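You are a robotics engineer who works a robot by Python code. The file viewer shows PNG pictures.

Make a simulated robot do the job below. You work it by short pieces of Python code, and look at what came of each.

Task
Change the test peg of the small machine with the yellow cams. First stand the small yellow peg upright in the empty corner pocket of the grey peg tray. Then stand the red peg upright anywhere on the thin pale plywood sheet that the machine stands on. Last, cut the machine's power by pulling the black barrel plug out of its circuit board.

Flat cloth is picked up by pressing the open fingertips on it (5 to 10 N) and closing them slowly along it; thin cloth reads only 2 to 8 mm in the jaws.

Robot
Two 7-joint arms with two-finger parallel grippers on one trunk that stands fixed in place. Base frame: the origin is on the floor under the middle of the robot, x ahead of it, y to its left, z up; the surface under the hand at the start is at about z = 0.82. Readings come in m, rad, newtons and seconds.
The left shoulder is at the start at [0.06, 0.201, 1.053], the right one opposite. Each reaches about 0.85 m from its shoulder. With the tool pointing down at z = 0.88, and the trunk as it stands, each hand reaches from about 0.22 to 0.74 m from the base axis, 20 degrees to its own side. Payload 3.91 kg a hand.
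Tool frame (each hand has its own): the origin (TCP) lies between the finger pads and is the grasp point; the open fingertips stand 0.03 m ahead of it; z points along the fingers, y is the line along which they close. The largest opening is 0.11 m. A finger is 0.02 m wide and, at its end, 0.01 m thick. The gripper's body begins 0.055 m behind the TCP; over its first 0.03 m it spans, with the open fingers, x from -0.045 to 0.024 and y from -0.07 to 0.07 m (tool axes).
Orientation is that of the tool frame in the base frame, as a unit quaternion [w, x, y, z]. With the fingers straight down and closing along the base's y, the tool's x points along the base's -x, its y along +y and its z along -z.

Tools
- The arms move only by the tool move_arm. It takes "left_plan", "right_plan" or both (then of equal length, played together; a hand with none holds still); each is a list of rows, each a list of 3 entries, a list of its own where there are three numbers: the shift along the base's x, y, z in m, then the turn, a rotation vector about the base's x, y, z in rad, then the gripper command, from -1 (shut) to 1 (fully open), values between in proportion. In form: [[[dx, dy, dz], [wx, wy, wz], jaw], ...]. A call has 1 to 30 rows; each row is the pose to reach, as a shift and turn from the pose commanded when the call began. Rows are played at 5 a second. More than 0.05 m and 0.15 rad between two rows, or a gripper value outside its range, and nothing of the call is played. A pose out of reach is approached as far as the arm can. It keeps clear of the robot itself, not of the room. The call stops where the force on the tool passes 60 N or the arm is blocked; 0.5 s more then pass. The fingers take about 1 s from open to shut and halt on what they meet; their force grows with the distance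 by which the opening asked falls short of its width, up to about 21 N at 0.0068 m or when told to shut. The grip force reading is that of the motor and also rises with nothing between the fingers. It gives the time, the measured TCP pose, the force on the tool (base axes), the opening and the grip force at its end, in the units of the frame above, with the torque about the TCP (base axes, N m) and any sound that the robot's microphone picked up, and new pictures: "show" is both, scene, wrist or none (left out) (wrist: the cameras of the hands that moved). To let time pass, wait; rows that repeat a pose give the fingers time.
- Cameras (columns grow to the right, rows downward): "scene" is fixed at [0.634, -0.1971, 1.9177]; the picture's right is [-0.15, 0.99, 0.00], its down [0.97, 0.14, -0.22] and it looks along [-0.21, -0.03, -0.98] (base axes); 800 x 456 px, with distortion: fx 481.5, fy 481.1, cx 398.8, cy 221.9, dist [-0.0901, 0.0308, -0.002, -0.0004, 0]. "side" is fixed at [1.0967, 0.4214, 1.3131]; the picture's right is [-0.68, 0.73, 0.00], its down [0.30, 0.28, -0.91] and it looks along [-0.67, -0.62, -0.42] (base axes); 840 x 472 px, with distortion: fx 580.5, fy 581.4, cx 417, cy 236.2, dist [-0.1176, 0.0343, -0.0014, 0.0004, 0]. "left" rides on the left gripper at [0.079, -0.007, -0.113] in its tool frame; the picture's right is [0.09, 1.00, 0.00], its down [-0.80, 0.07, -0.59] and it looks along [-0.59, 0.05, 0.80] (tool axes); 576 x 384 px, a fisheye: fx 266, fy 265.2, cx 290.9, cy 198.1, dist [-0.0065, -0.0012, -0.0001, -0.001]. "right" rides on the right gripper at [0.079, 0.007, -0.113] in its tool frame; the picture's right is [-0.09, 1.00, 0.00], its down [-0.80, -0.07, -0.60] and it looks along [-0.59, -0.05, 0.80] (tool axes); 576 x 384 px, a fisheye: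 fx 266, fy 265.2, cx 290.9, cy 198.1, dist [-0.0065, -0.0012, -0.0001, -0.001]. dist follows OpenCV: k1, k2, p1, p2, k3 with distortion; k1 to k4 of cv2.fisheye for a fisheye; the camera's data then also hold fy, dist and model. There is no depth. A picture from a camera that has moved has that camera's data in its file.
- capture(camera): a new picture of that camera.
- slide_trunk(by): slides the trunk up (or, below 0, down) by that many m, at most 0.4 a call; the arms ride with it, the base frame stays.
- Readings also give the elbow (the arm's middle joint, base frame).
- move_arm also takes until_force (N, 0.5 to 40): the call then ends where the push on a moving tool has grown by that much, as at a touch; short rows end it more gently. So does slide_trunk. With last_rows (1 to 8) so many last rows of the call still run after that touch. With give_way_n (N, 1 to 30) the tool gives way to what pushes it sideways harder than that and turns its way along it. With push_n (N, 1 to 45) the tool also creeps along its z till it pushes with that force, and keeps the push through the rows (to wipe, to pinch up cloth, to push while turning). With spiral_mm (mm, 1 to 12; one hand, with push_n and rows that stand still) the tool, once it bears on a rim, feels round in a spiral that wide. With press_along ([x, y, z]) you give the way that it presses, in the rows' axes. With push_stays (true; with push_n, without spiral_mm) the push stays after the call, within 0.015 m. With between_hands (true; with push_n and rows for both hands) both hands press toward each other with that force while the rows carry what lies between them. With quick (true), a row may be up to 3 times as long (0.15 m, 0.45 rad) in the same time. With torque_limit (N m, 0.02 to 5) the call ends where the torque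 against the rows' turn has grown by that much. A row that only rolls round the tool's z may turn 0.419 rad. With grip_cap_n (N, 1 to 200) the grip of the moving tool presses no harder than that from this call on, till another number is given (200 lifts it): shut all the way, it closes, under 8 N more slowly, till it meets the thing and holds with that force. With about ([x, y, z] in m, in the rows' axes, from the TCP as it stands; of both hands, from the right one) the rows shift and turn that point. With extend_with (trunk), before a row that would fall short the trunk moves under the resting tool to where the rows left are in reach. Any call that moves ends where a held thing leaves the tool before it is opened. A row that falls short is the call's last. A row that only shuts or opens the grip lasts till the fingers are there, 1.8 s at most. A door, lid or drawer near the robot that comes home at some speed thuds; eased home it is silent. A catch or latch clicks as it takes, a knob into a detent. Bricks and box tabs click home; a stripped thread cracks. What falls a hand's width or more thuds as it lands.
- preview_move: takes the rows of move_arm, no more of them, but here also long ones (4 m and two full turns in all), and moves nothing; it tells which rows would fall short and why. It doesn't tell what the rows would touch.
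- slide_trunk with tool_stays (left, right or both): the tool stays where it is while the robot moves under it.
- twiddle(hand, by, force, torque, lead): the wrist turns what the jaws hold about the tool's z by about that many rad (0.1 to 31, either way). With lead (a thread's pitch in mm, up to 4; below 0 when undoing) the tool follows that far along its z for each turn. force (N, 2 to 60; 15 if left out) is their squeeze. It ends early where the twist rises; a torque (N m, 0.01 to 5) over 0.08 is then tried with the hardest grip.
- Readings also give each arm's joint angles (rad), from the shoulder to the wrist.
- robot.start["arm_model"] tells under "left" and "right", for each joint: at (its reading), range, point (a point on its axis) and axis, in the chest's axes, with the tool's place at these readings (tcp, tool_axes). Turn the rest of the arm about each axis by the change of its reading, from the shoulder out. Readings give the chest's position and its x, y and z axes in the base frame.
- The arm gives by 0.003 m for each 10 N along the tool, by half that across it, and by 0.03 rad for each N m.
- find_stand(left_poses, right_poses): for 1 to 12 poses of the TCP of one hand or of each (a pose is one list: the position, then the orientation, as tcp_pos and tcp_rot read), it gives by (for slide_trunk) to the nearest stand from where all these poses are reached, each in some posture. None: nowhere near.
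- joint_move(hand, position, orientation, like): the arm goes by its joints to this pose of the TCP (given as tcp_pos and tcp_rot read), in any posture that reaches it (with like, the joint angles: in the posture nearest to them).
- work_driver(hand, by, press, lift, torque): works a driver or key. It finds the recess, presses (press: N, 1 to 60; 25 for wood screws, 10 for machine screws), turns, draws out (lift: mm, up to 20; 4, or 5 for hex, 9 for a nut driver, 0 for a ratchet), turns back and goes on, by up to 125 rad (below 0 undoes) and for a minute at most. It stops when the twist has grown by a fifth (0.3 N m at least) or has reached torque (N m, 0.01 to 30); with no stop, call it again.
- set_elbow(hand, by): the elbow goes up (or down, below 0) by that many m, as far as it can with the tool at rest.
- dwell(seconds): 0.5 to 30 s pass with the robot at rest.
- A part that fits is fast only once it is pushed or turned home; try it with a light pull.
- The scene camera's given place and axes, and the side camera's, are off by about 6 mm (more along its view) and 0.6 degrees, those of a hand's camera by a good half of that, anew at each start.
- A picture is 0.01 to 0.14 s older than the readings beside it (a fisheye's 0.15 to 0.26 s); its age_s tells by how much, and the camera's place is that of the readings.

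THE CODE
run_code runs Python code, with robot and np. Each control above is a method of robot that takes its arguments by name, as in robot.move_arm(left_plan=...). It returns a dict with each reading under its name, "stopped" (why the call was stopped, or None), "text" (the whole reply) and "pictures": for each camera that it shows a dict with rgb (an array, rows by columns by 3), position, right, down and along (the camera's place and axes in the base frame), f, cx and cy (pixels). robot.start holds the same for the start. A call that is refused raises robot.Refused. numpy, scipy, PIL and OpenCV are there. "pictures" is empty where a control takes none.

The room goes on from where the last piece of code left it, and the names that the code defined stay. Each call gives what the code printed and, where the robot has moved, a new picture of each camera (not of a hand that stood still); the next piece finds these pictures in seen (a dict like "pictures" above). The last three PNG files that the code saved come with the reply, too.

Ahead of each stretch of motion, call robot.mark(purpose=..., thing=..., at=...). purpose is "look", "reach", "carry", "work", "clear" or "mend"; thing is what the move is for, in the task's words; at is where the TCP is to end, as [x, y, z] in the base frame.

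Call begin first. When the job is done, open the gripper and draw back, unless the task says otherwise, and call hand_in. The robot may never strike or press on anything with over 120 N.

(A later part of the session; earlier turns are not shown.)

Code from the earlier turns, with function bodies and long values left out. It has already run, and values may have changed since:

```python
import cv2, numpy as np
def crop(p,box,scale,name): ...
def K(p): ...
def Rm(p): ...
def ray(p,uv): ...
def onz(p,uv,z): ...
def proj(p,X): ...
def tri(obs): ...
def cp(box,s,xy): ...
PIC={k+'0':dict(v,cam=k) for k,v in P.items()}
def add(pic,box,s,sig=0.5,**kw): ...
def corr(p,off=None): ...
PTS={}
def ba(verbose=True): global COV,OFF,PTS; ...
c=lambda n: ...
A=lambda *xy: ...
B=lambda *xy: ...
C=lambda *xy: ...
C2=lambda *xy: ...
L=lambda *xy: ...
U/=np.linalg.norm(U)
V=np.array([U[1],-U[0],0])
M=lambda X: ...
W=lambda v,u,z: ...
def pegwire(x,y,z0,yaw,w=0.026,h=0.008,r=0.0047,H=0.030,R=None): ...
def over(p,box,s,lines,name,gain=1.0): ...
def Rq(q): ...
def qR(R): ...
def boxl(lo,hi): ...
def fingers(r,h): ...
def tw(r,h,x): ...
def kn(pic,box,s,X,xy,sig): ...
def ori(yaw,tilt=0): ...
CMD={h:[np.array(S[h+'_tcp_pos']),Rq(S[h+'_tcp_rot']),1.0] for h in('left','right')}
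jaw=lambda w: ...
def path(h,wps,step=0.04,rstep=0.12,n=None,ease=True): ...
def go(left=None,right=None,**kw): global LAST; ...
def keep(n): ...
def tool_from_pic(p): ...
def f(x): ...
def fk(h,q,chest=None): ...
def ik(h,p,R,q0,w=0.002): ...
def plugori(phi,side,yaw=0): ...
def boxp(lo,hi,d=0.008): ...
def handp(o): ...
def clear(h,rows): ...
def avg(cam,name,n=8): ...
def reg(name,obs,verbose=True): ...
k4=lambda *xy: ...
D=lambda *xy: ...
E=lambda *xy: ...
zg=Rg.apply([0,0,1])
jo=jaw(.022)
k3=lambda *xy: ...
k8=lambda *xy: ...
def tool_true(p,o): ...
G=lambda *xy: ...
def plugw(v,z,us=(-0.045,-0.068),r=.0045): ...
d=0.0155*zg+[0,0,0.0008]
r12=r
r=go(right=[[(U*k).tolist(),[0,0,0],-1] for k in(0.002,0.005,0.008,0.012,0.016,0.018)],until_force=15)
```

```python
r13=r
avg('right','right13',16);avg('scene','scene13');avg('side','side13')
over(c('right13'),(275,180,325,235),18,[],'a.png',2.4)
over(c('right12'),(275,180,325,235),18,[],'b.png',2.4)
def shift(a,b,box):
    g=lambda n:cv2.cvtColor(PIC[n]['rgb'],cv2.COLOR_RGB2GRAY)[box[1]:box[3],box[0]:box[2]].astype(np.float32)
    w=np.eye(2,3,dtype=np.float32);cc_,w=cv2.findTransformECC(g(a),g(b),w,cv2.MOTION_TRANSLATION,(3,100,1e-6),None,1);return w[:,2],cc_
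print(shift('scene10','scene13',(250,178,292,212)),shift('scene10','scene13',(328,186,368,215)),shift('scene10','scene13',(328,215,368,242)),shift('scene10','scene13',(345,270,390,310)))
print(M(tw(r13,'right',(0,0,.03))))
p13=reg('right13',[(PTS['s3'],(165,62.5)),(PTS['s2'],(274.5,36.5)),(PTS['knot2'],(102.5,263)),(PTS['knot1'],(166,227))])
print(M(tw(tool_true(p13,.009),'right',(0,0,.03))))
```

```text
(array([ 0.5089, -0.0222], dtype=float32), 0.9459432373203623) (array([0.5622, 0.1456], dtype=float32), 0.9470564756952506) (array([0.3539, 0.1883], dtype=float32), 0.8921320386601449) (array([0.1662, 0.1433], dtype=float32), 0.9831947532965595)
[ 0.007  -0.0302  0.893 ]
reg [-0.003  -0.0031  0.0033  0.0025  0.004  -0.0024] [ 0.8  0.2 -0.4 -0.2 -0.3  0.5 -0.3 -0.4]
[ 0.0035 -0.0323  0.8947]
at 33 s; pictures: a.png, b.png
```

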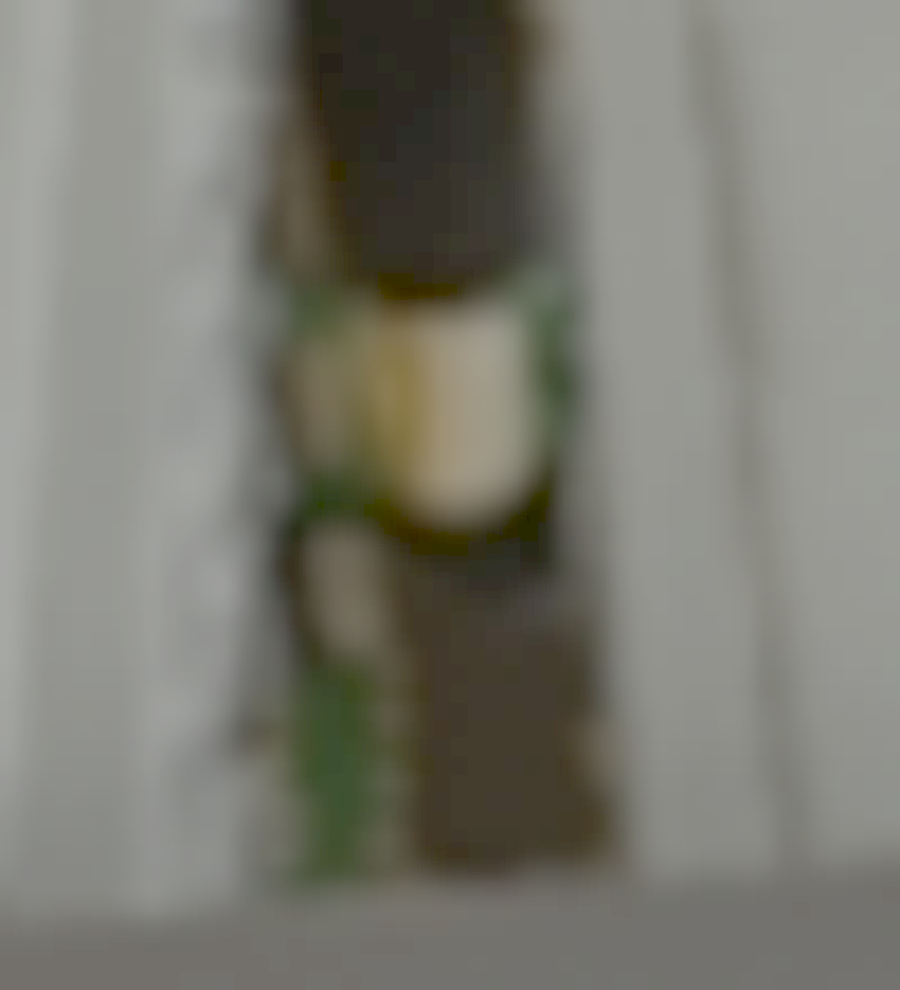

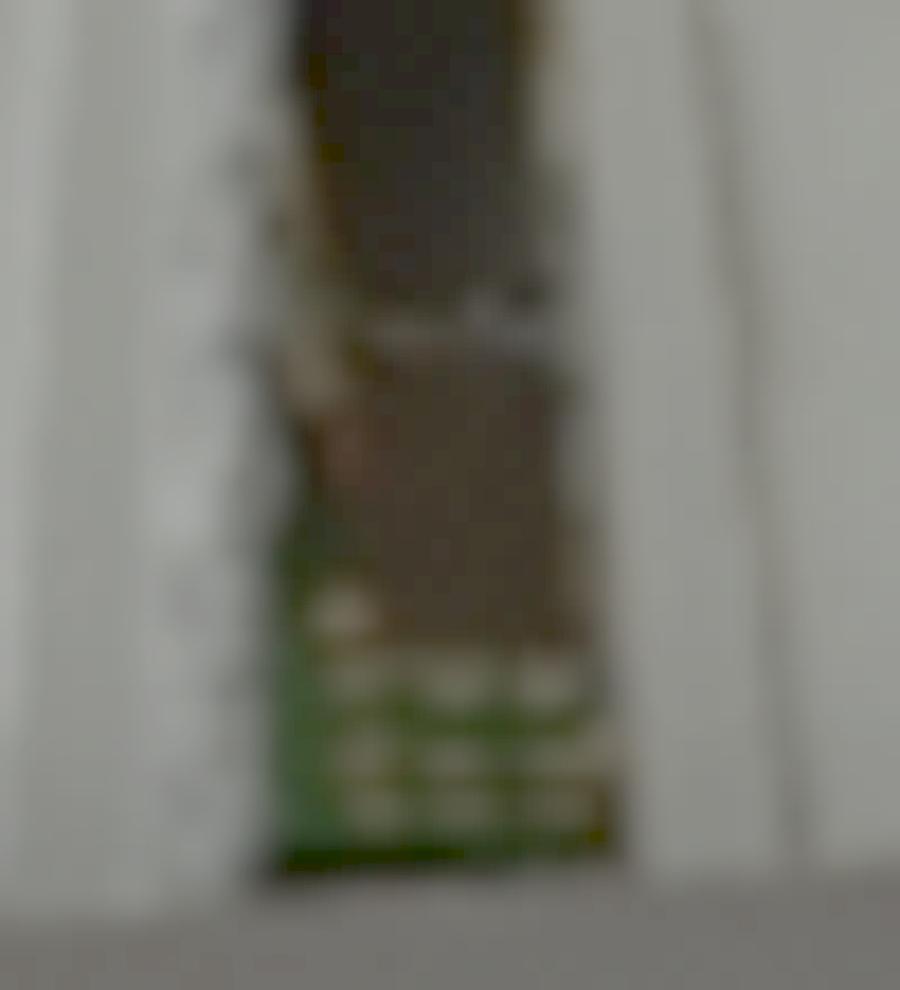

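```python
mv=lambda v,u,z:(V*v+U*u+np.array([0,0,z]))
rows=[[mv(*k).tolist(),[0,0,0],-1] for k in[(0,0.003,0),(-0.002,0.004,-0.001),(-0.007,0.003,-0.003),(-0.012,0.001,-0.006),(-0.016,0,-0.008)]]
robot.mark(purpose="work",thing="black barrel plug",at=(CMD['right'][0]+rows[-1][0]).tolist())
r=go(right=rows,until_force=6)
avg('right','right14')
over(c('right14'),(200,100,370,240),7,[],'a.png',1.8)
avg('side','side14');over(c('side14'),(365,170,435,240),14,[],'b.png',1.4)
```

```text
time: 34.6
left_tcp_pos: [0.4002, 0.2604, 1.1261]
left_tcp_rot: [-0.001, 0.0, 1.0, 0.0]
left_ft_force: [-0.7, -0.2, -0.4]
left_ft_torque: [0.04, 0.01, 0.03]
left_opening: 0.1101
left_finger_force: 0.1
left_joint angles: [-0.367, 0.106, -0.278, 1.641, -0.323, 1.438, 0.14]
left_elbow: [0.0961, 0.3033, 1.3714]
right_tcp_pos: [0.3086, -0.3657, 0.8923]
right_tcp_rot: [0.417, 0.498, 0.584, 0.487]
right_ft_force: [2.2, -3.4, -0.6]
right_ft_torque: [-0.06, -0.04, -0.11]
right_opening: 0.0091
right_finger_force: 20.9
right_joint angles: [-0.75, -1.391, -1.913, 2.403, 0.934, 0.161, -1.445]
right_elbow: [-0.1814, -0.4361, 1.0299]
right joints allow a turn about the tool's z of: [4.887, -2.094]
trunk travel left (down, up): [-0.497, 0.093]
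chest position: [0.0011, 0.0004, 1.0518]
chest axes: [[1.0, 0.0001, -0.0007], [-0.0001, 1.0, 0.0007], [0.0007, -0.0007, 1.0]]
stopped: None
at 35 s; pictures: scene, right, side, a.png, b.png
```

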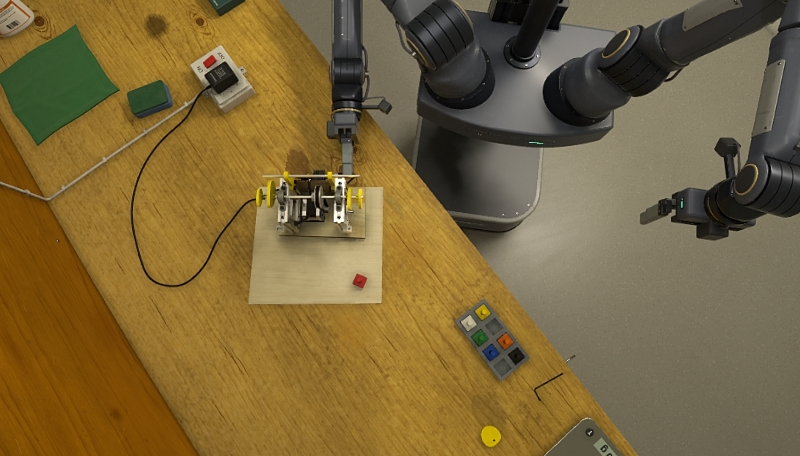

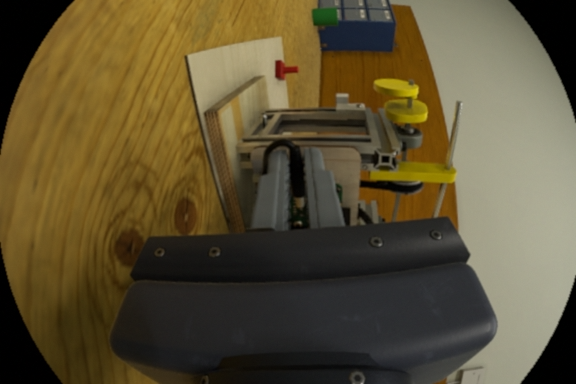

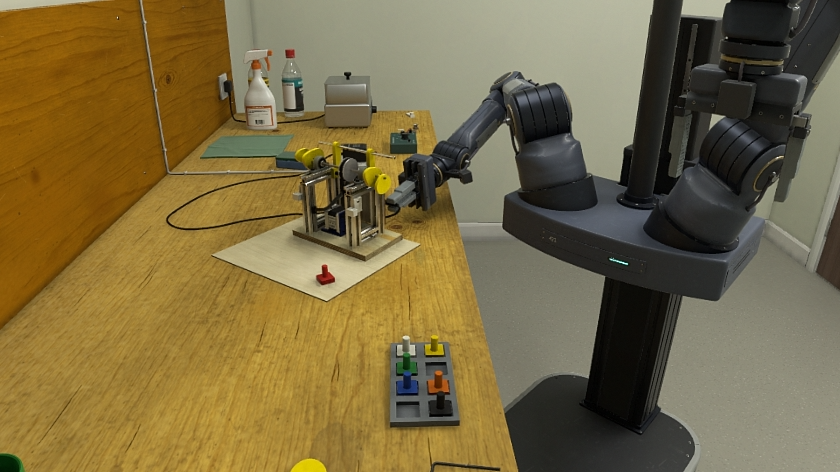

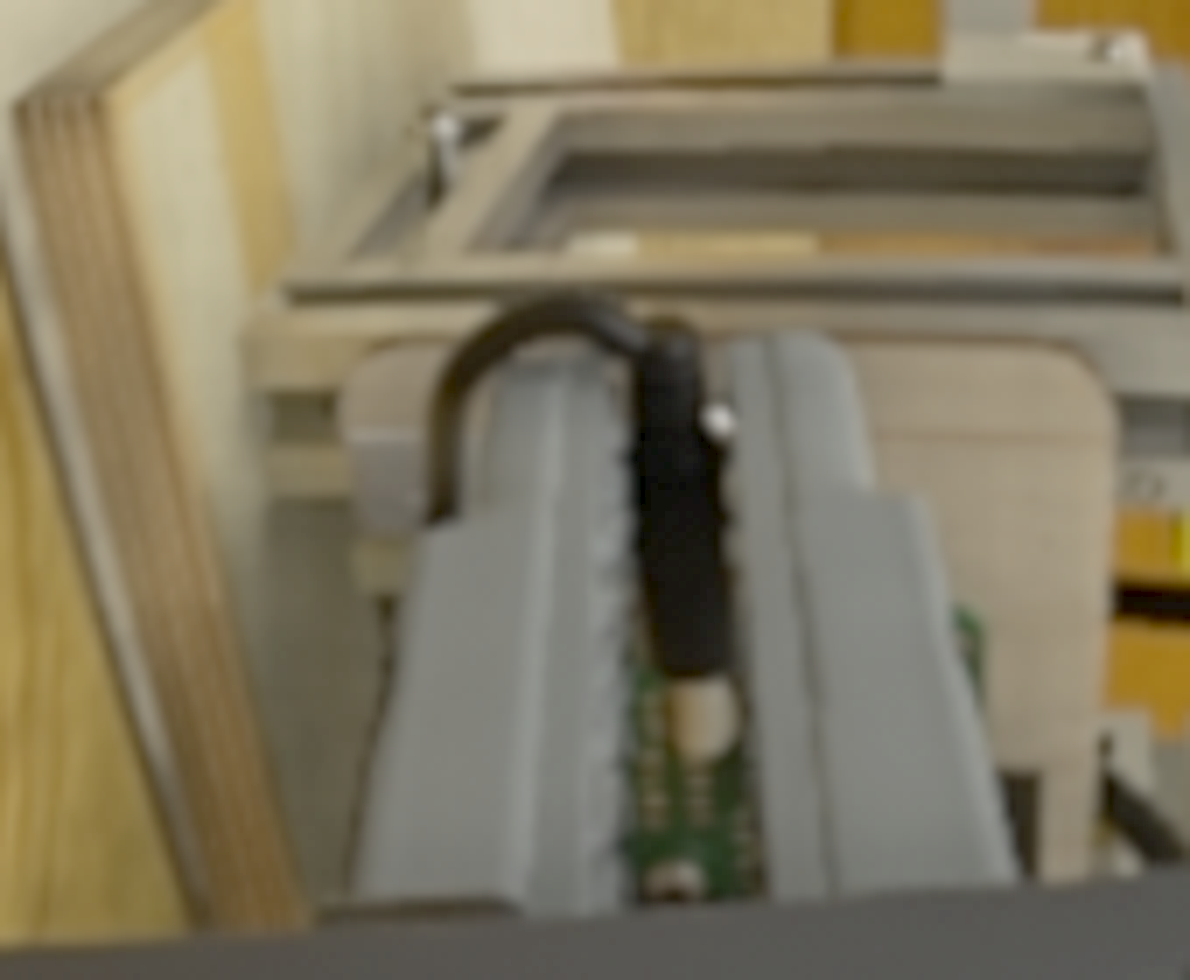

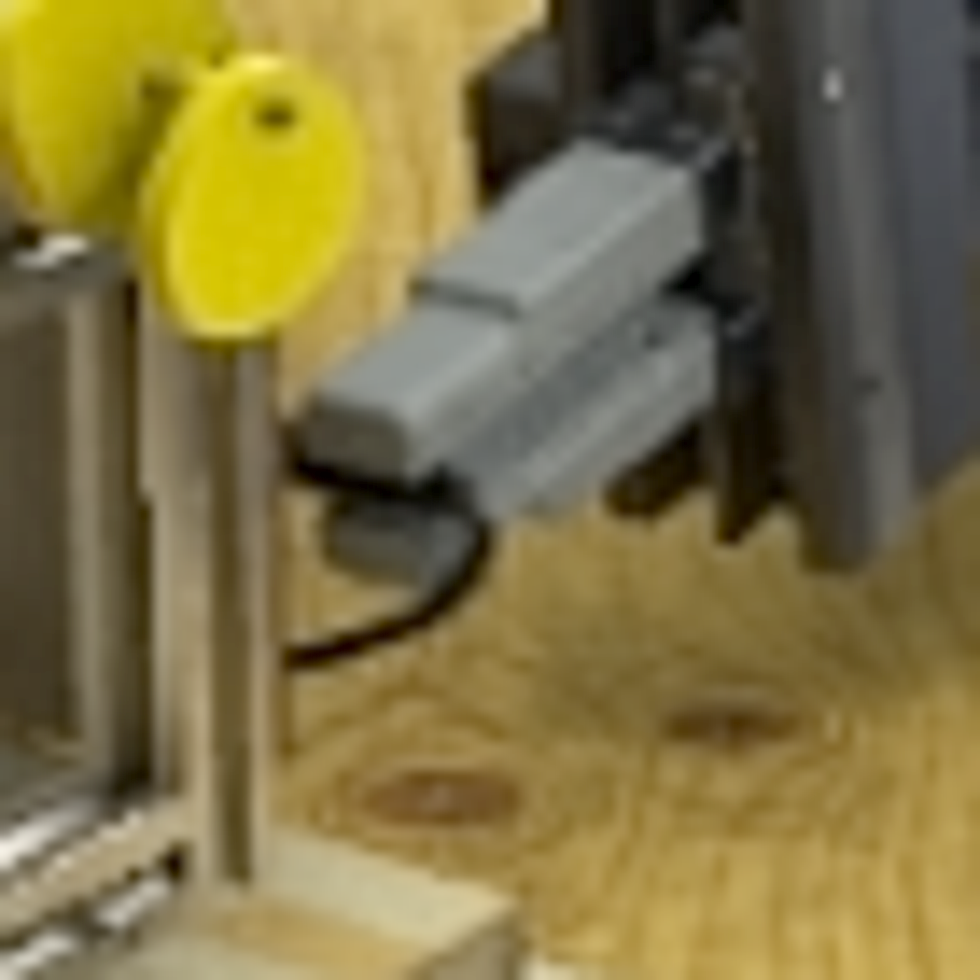

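```python
pin=CMD['right'][0]+CMD['right'][1].apply([0,0,.026])
R2=plugori(17,1); t=pin+mv(-0.003,-0.011,-0.010)-R2.apply([0,0,.026])
robot.mark(purpose="carry",thing="black barrel plug",at=t.tolist())
r=go(right=path('right',[(t,R2,-1)],n=4))
avg('right','right15')
over(c('right15'),(200,100,370,240),7,[],'a.png',1.8)
avg('side','side15');over(c('side15'),(365,160,455,240),12,[],'b.png',1.4)
```

```text
time: 36.2
left_tcp_pos: [0.4002, 0.2616, 1.1248]
left_tcp_rot: [-0.001, 0.0, 1.0, 0.0]
left_ft_force: [-0.3, 0.0, 0.5]
left_ft_torque: [-0.02, -0.02, -0.03]
left_opening: 0.1101
left_finger_force: 0.2
left_joint angles: [-0.367, 0.106, -0.278, 1.642, -0.323, 1.438, 0.14]
left_elbow: [0.0961, 0.3033, 1.3714]
right_tcp_pos: [0.3062, -0.375, 0.8851]
right_tcp_rot: [0.385, 0.522, 0.611, 0.454]
right_ft_force: [0.2, 0.3, 1.0]
right_ft_torque: [0.0, 0.01, 0.05]
right_opening: 0.0091
right_finger_force: 21.1
right_joint angles: [-0.773, -1.278, -1.881, 2.396, 0.97, 0.106, -1.377]
right_elbow: [-0.1722, -0.4456, 1.0645]
right joints allow a turn about the tool's z of: [4.712, -3.84]
trunk travel left (down, up): [-0.497, 0.093]
chest position: [0.0003, 0.0005, 1.0517]
chest axes: [[1.0, 0.0, -0.0003], [0.0, 1.0, 0.0004], [0.0003, -0.0004, 1.0]]
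stopped: None
at 36 s; pictures: scene, right, side, a.png, b.png
```

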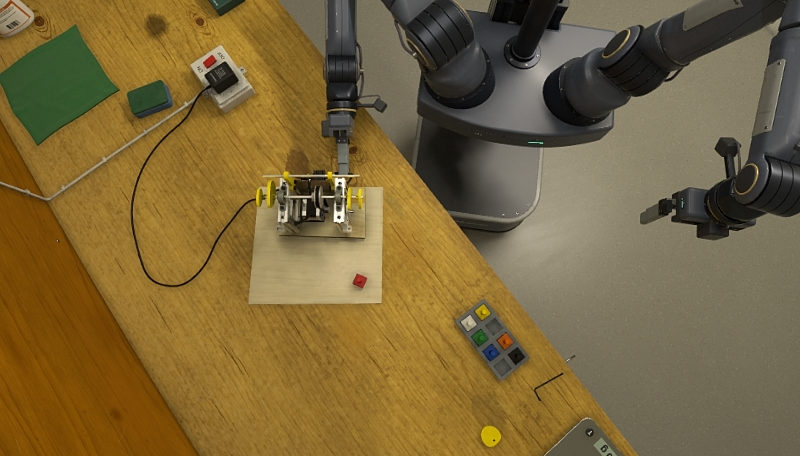

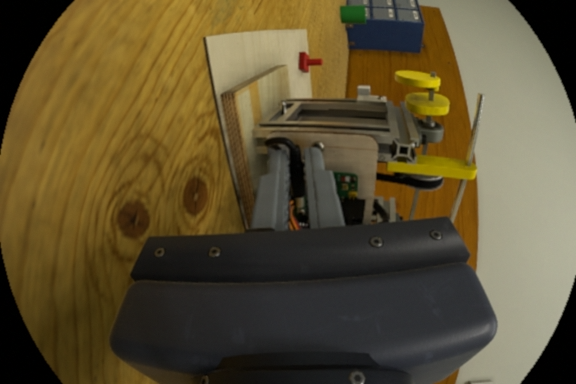

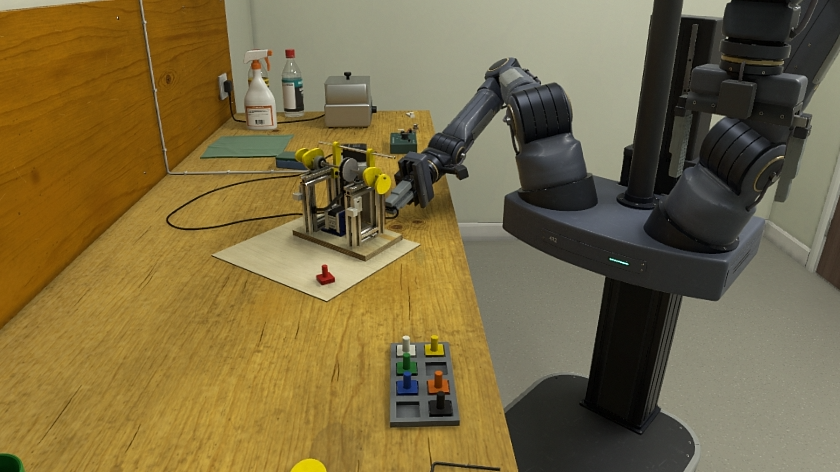

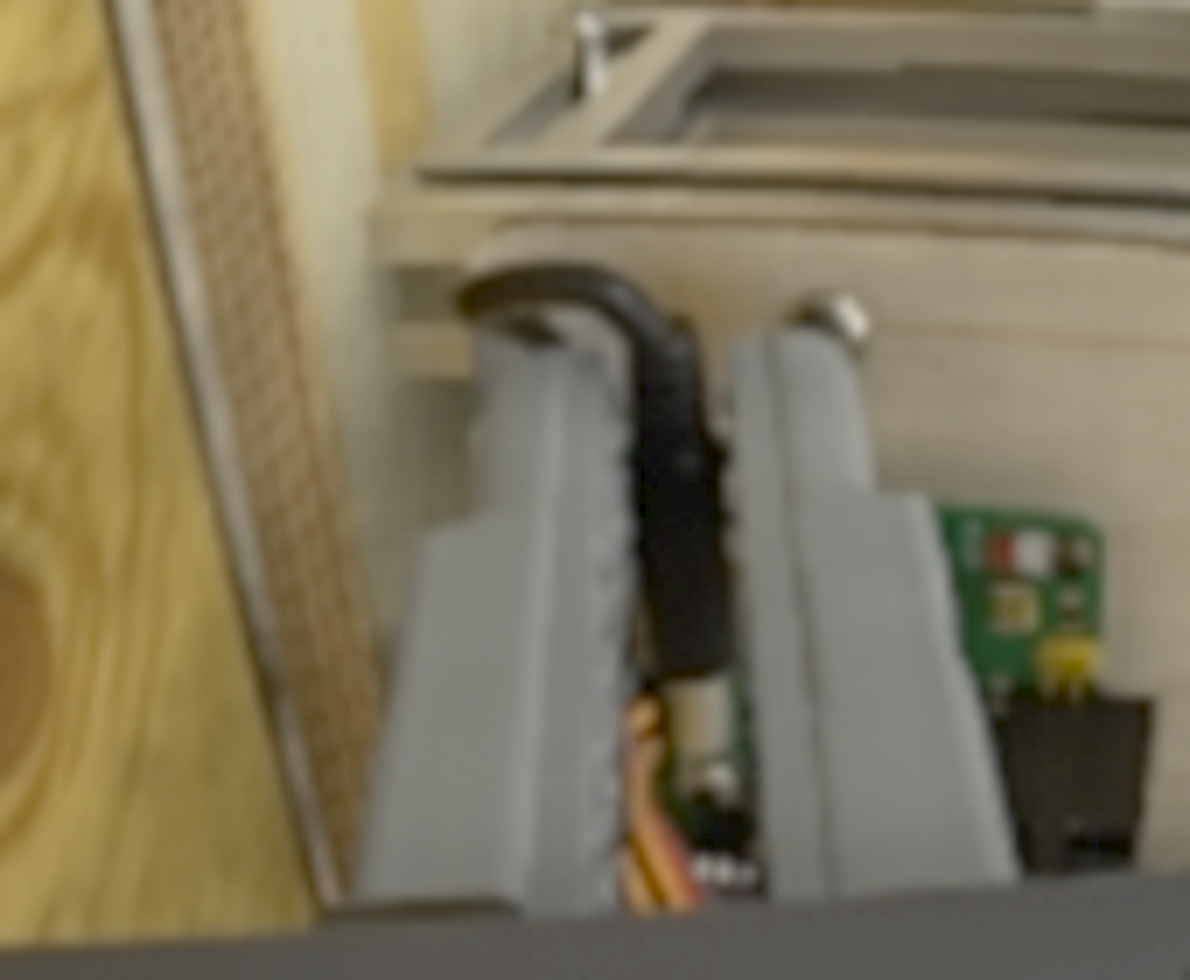

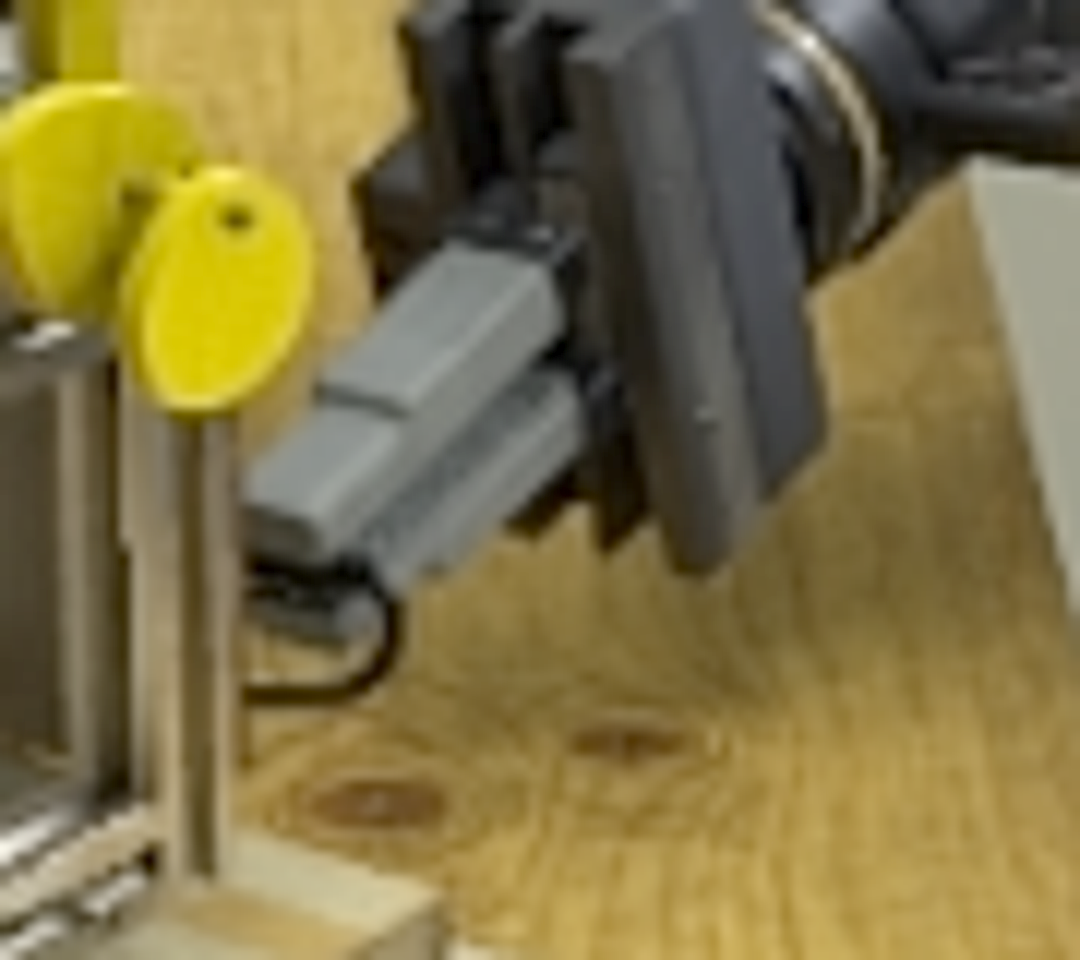

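```python
z2=R2.apply([0,0,1])
robot.mark(purpose="clear",thing="black barrel plug",at=(CMD['right'][0]-0.075*z2+[0,0,0.03]).tolist())
jo=jaw(.021)
r=go(right=[[[0,0,0],[0,0,0],jo]])
avg('right','right16')
over(c('right16'),(200,100,370,240),7,[],'a.png',1.8)
avg('side','side16');over(c('side16'),(365,160,455,240),12,[],'b.png',1.4)
```

```text
time: 36.9
left_tcp_pos: [0.4003, 0.2614, 1.1248]
left_tcp_rot: [-0.001, 0.0, 1.0, 0.0]
left_ft_force: [-0.1, 0.7, -0.2]
left_mean force: [-0.23, 0.03, -0.02]
left_ft_torque: [0.0, 0.03, -0.03]
left_opening: 0.1101
left_finger_force: 0.0
left_joint angles: [-0.367, 0.106, -0.278, 1.641, -0.323, 1.438, 0.14]
left_elbow: [0.0961, 0.3033, 1.3714]
right_tcp_pos: [0.3061, -0.3756, 0.8848]
right_tcp_rot: [0.387, 0.52, 0.614, 0.451]
right_ft_force: [0.4, 0.7, -0.1]
right_mean force: [0.12, 0.06, 0.47]
right_ft_torque: [0.02, -0.01, 0.03]
right_opening: 0.0212
right_finger_force: 0.0
right_joint angles: [-0.771, -1.281, -1.876, 2.398, 0.969, 0.098, -1.381]
right_elbow: [-0.1726, -0.4443, 1.0655]
right joints allow a turn about the tool's z of: [4.712, -3.84]
trunk travel left (down, up): [-0.497, 0.093]
chest position: [0.0004, 0.0004, 1.0517]
chest axes: [[1.0, 0.0, -0.0004], [0.0, 1.0, 0.0005], [0.0004, -0.0005, 1.0]]
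stopped: None
at 37 s; pictures: scene, right, side, a.png, b.png
```

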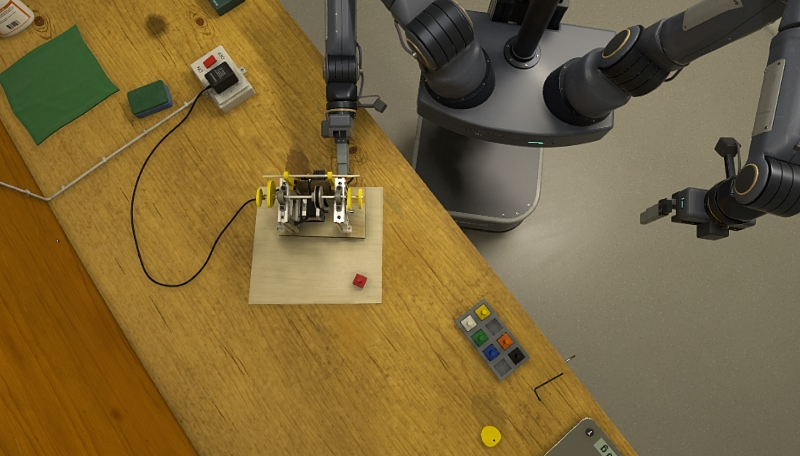

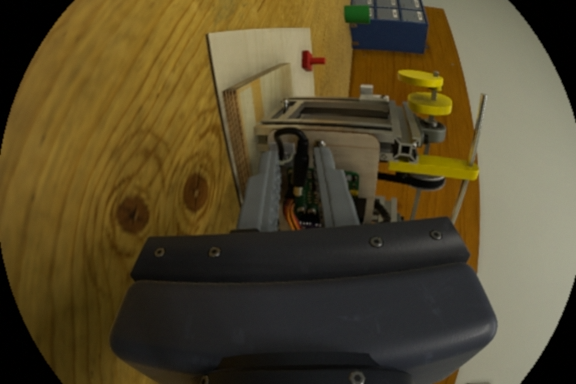

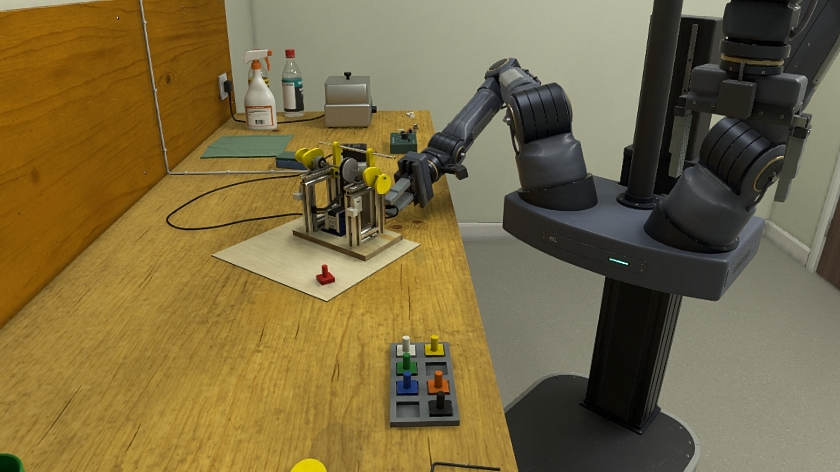

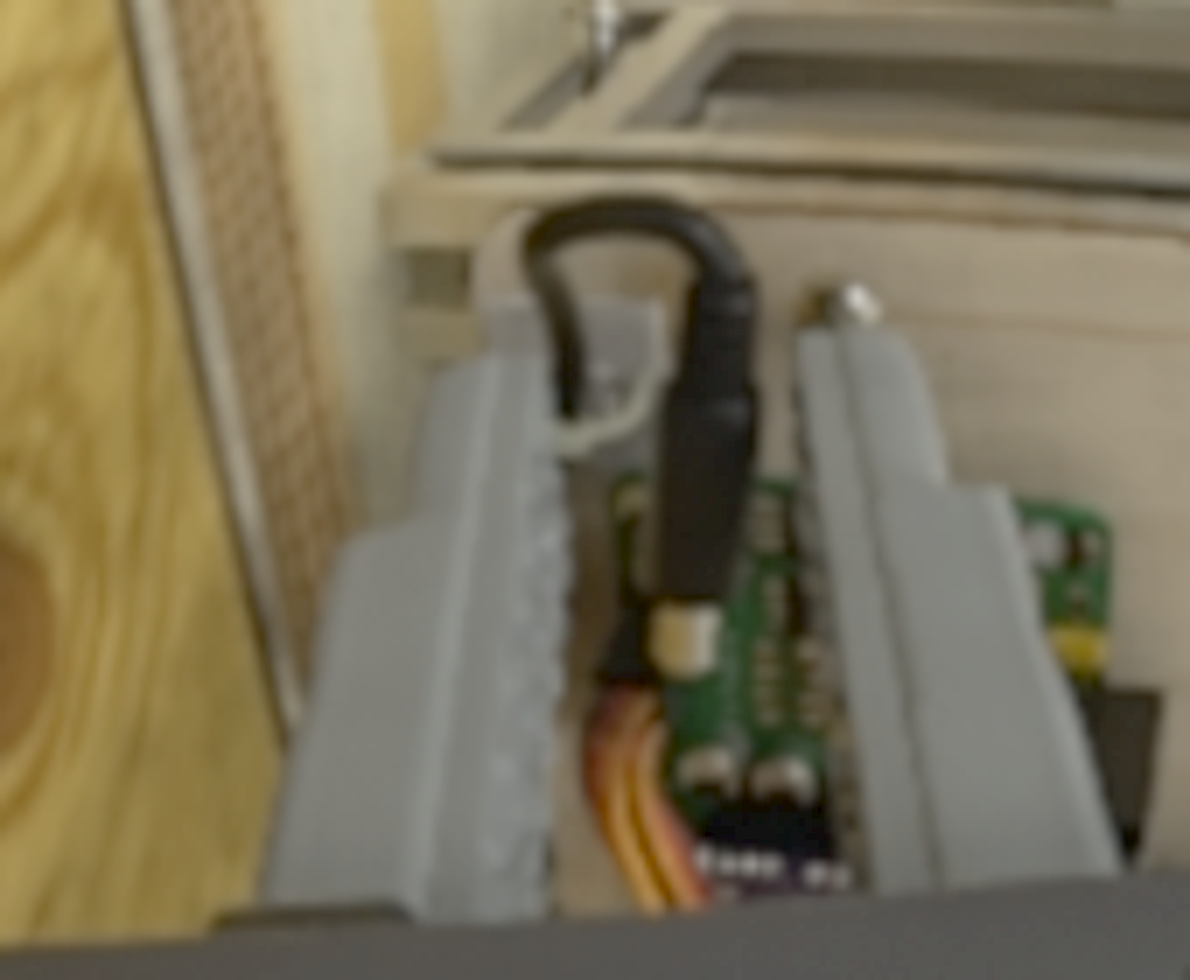

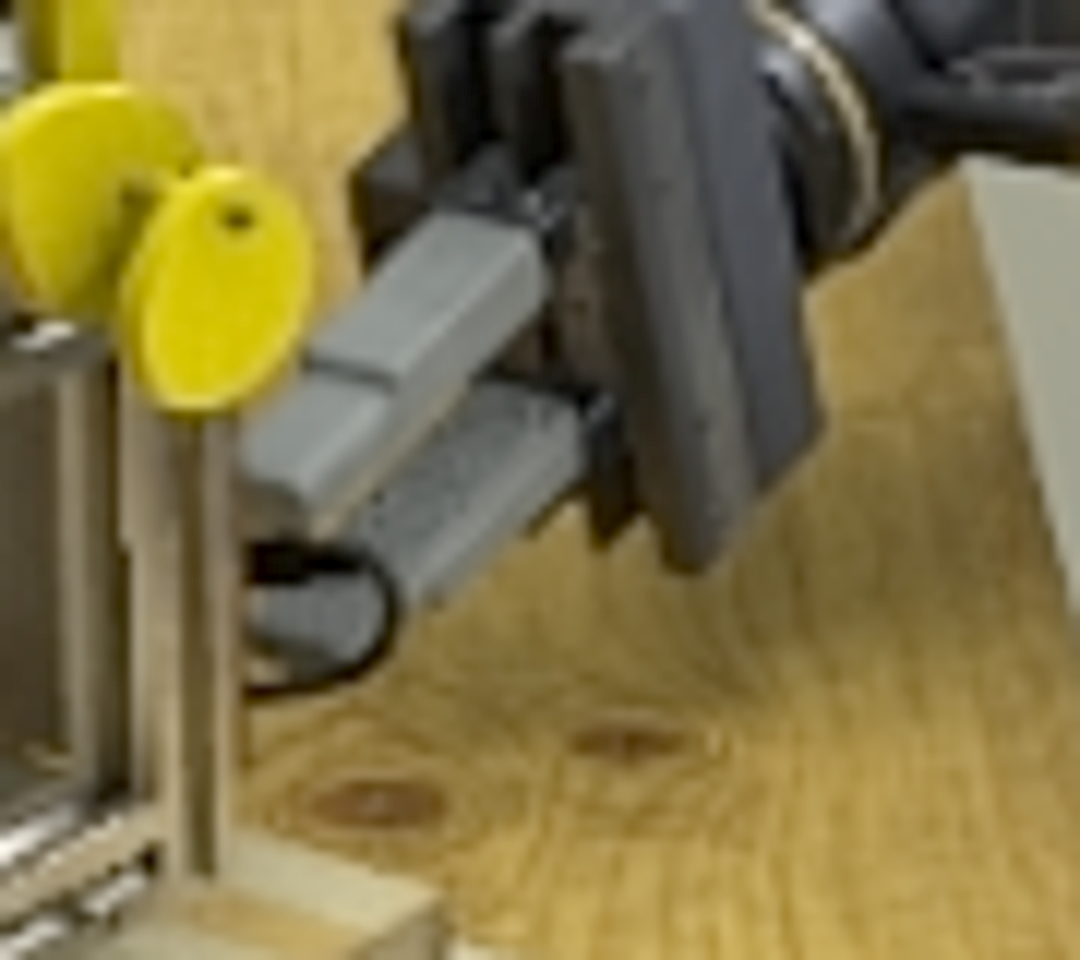

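```python
p0=CMD['right'][0]
pr=path('right',[(p0-0.025*z2,R2,jo),(p0-0.05*z2+[0,0,0.012],R2,jaw(.04)),(p0-0.085*z2+[0,-0.015,0.05],R2,1.0)],n=7)
print(clear('right',pr)); pv=robot.preview_move(right_plan=pr)['text']; print(pv)
if 'every row' in pv:
    r=go(right=pr)
    avg('right','right17');avg('side','side17');avg('scene','scene17')
    over(c('right17'),(170,40,340,180),7,[],'a.png',1.6)
    over(c('side17'),(280,130,480,440),4,[],'b.png',1.1)
    over(c('scene17'),(230,150,540,390),4,[],'c.png',1.1)
```

```text
[(22, 21), (22, 28), (29, 41), (39, 55), (52, 60), (65, 64), (71, 66)]
every row is in reach
time: 38.8
left_tcp_pos: [0.4002, 0.2616, 1.1248]
left_tcp_rot: [-0.001, 0.0, 1.0, 0.0]
left_ft_force: [-0.9, -0.4, -0.2]
left_ft_torque: [-0.02, 0.0, -0.01]
left_opening: 0.1101
left_finger_force: 0.1
left_joint angles: [-0.367, 0.106, -0.278, 1.642, -0.323, 1.438, 0.14]
left_elbow: [0.0947, 0.302, 1.3739]
right_tcp_pos: [0.2256, -0.4062, 0.9578]
right_tcp_rot: [0.385, 0.523, 0.612, 0.451]
right_ft_force: [0.5, -0.2, 0.6]
right_ft_torque: [-0.01, 0.02, 0.04]
right_opening: 0.1101
right_finger_force: 0.1
right_joint angles: [-0.363, -0.73, -1.798, 2.4, 0.864, 0.723, -1.07]
right_elbow: [-0.1506, -0.3658, 1.2627]
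right joints allow a turn about the tool's z of: [4.363, -3.316]
trunk travel left (down, up): [-0.497, 0.093]
chest position: [0.0004, 0.0005, 1.0521]
chest axes: [[1.0, 0.0, -0.0004], [0.0, 1.0, 0.0004], [0.0004, -0.0004, 1.0]]
stopped: None
at 39 s; pictures: scene, right, side, a.png, b.png, c.png
```

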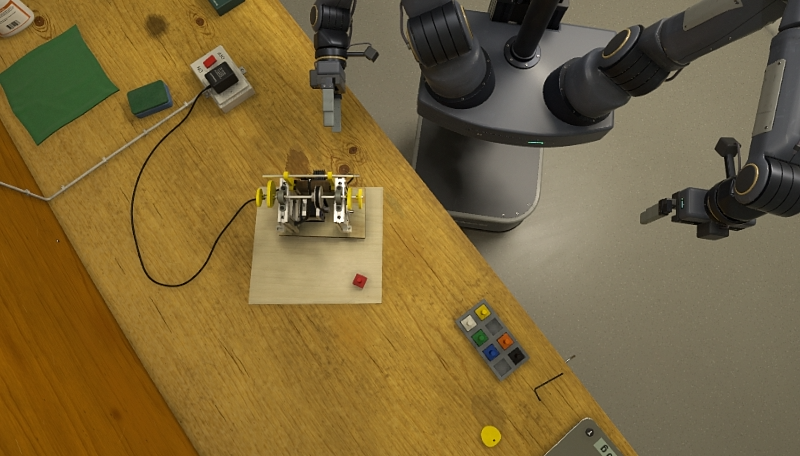

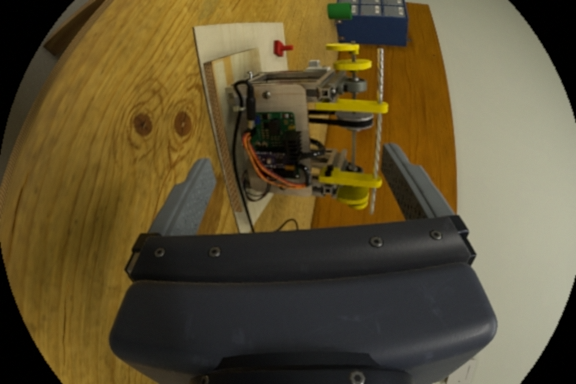

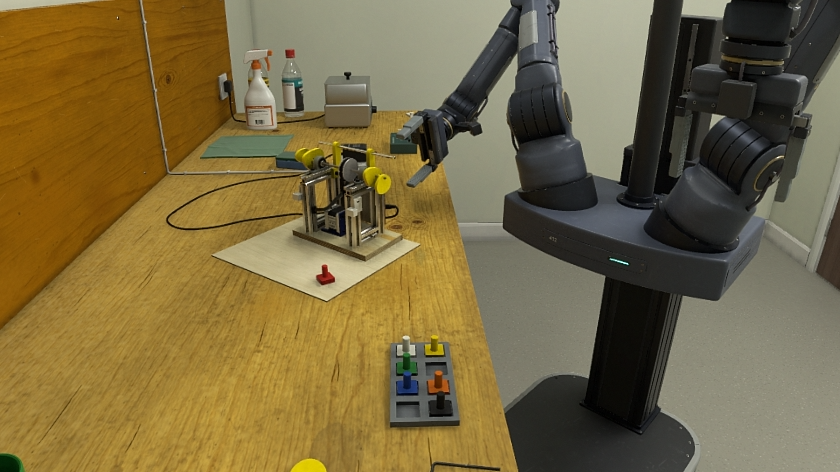

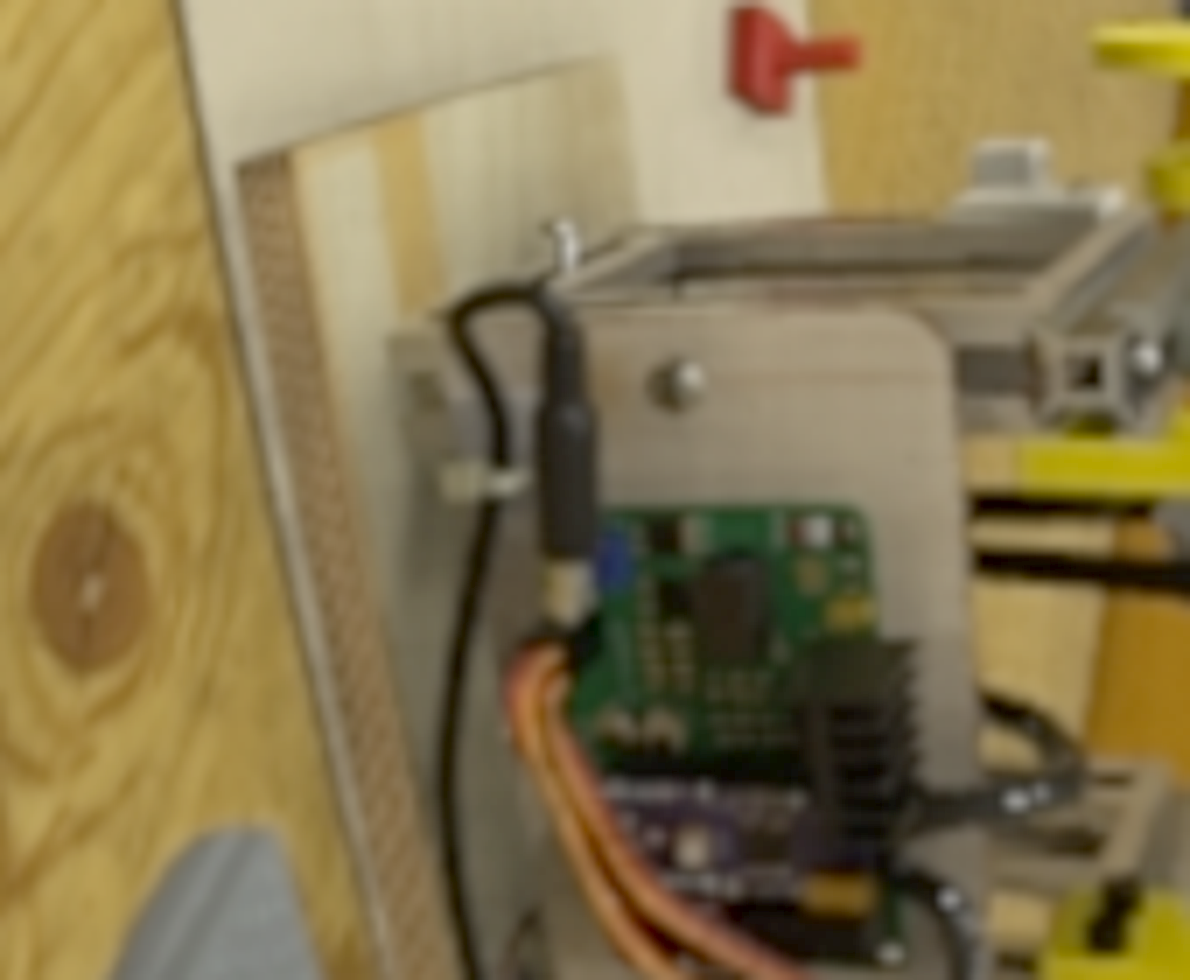

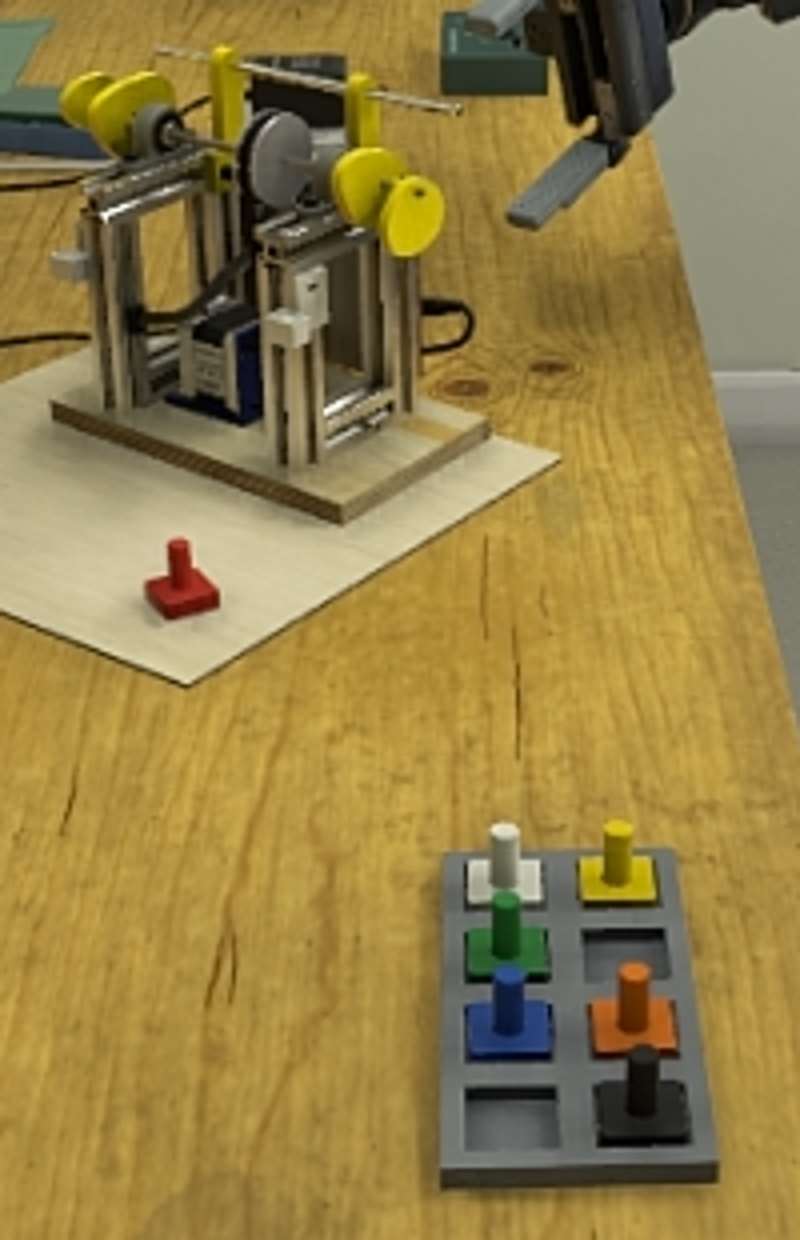

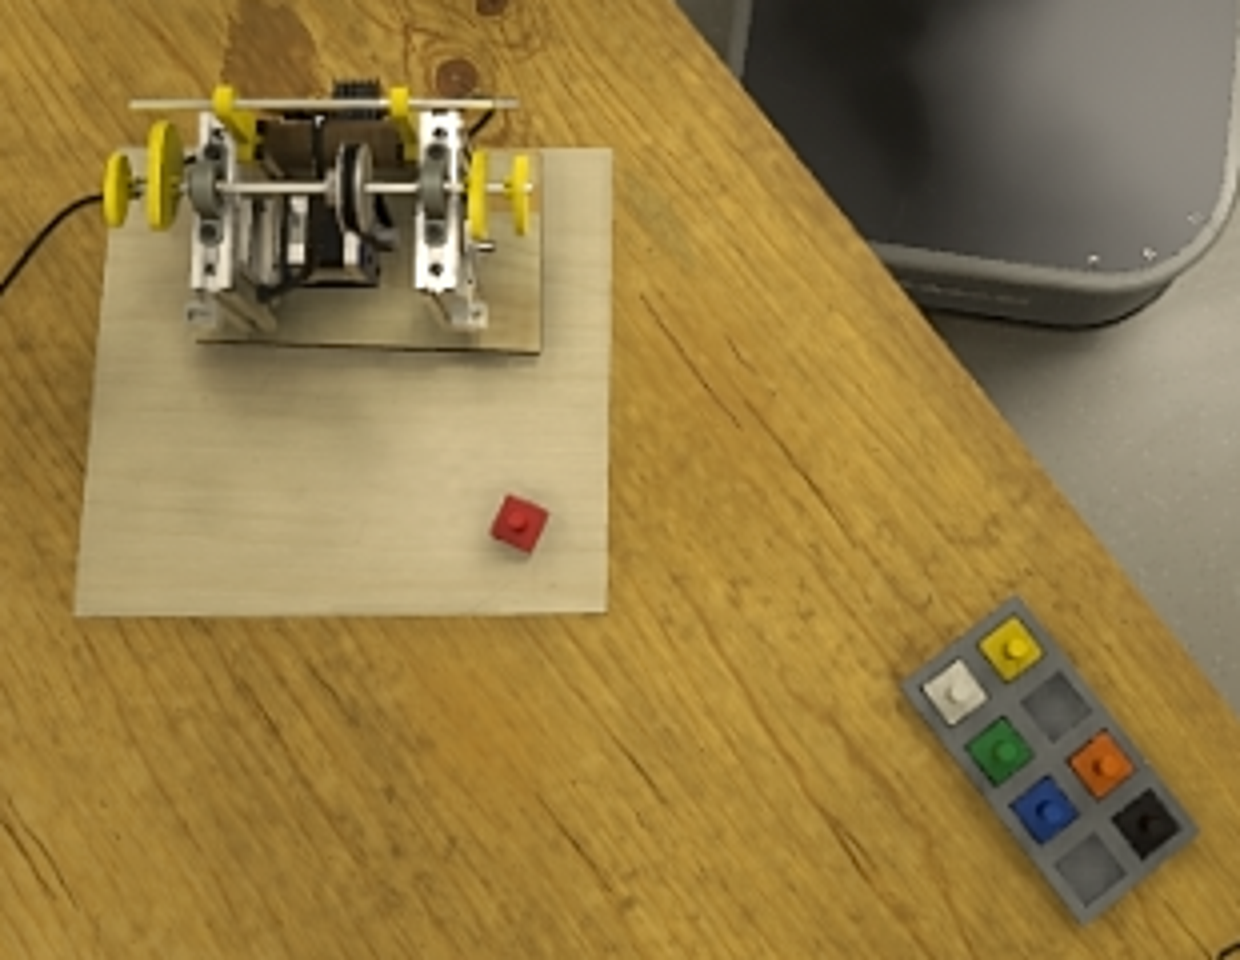

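Request:
hand_in()

```text
Handed in.
```

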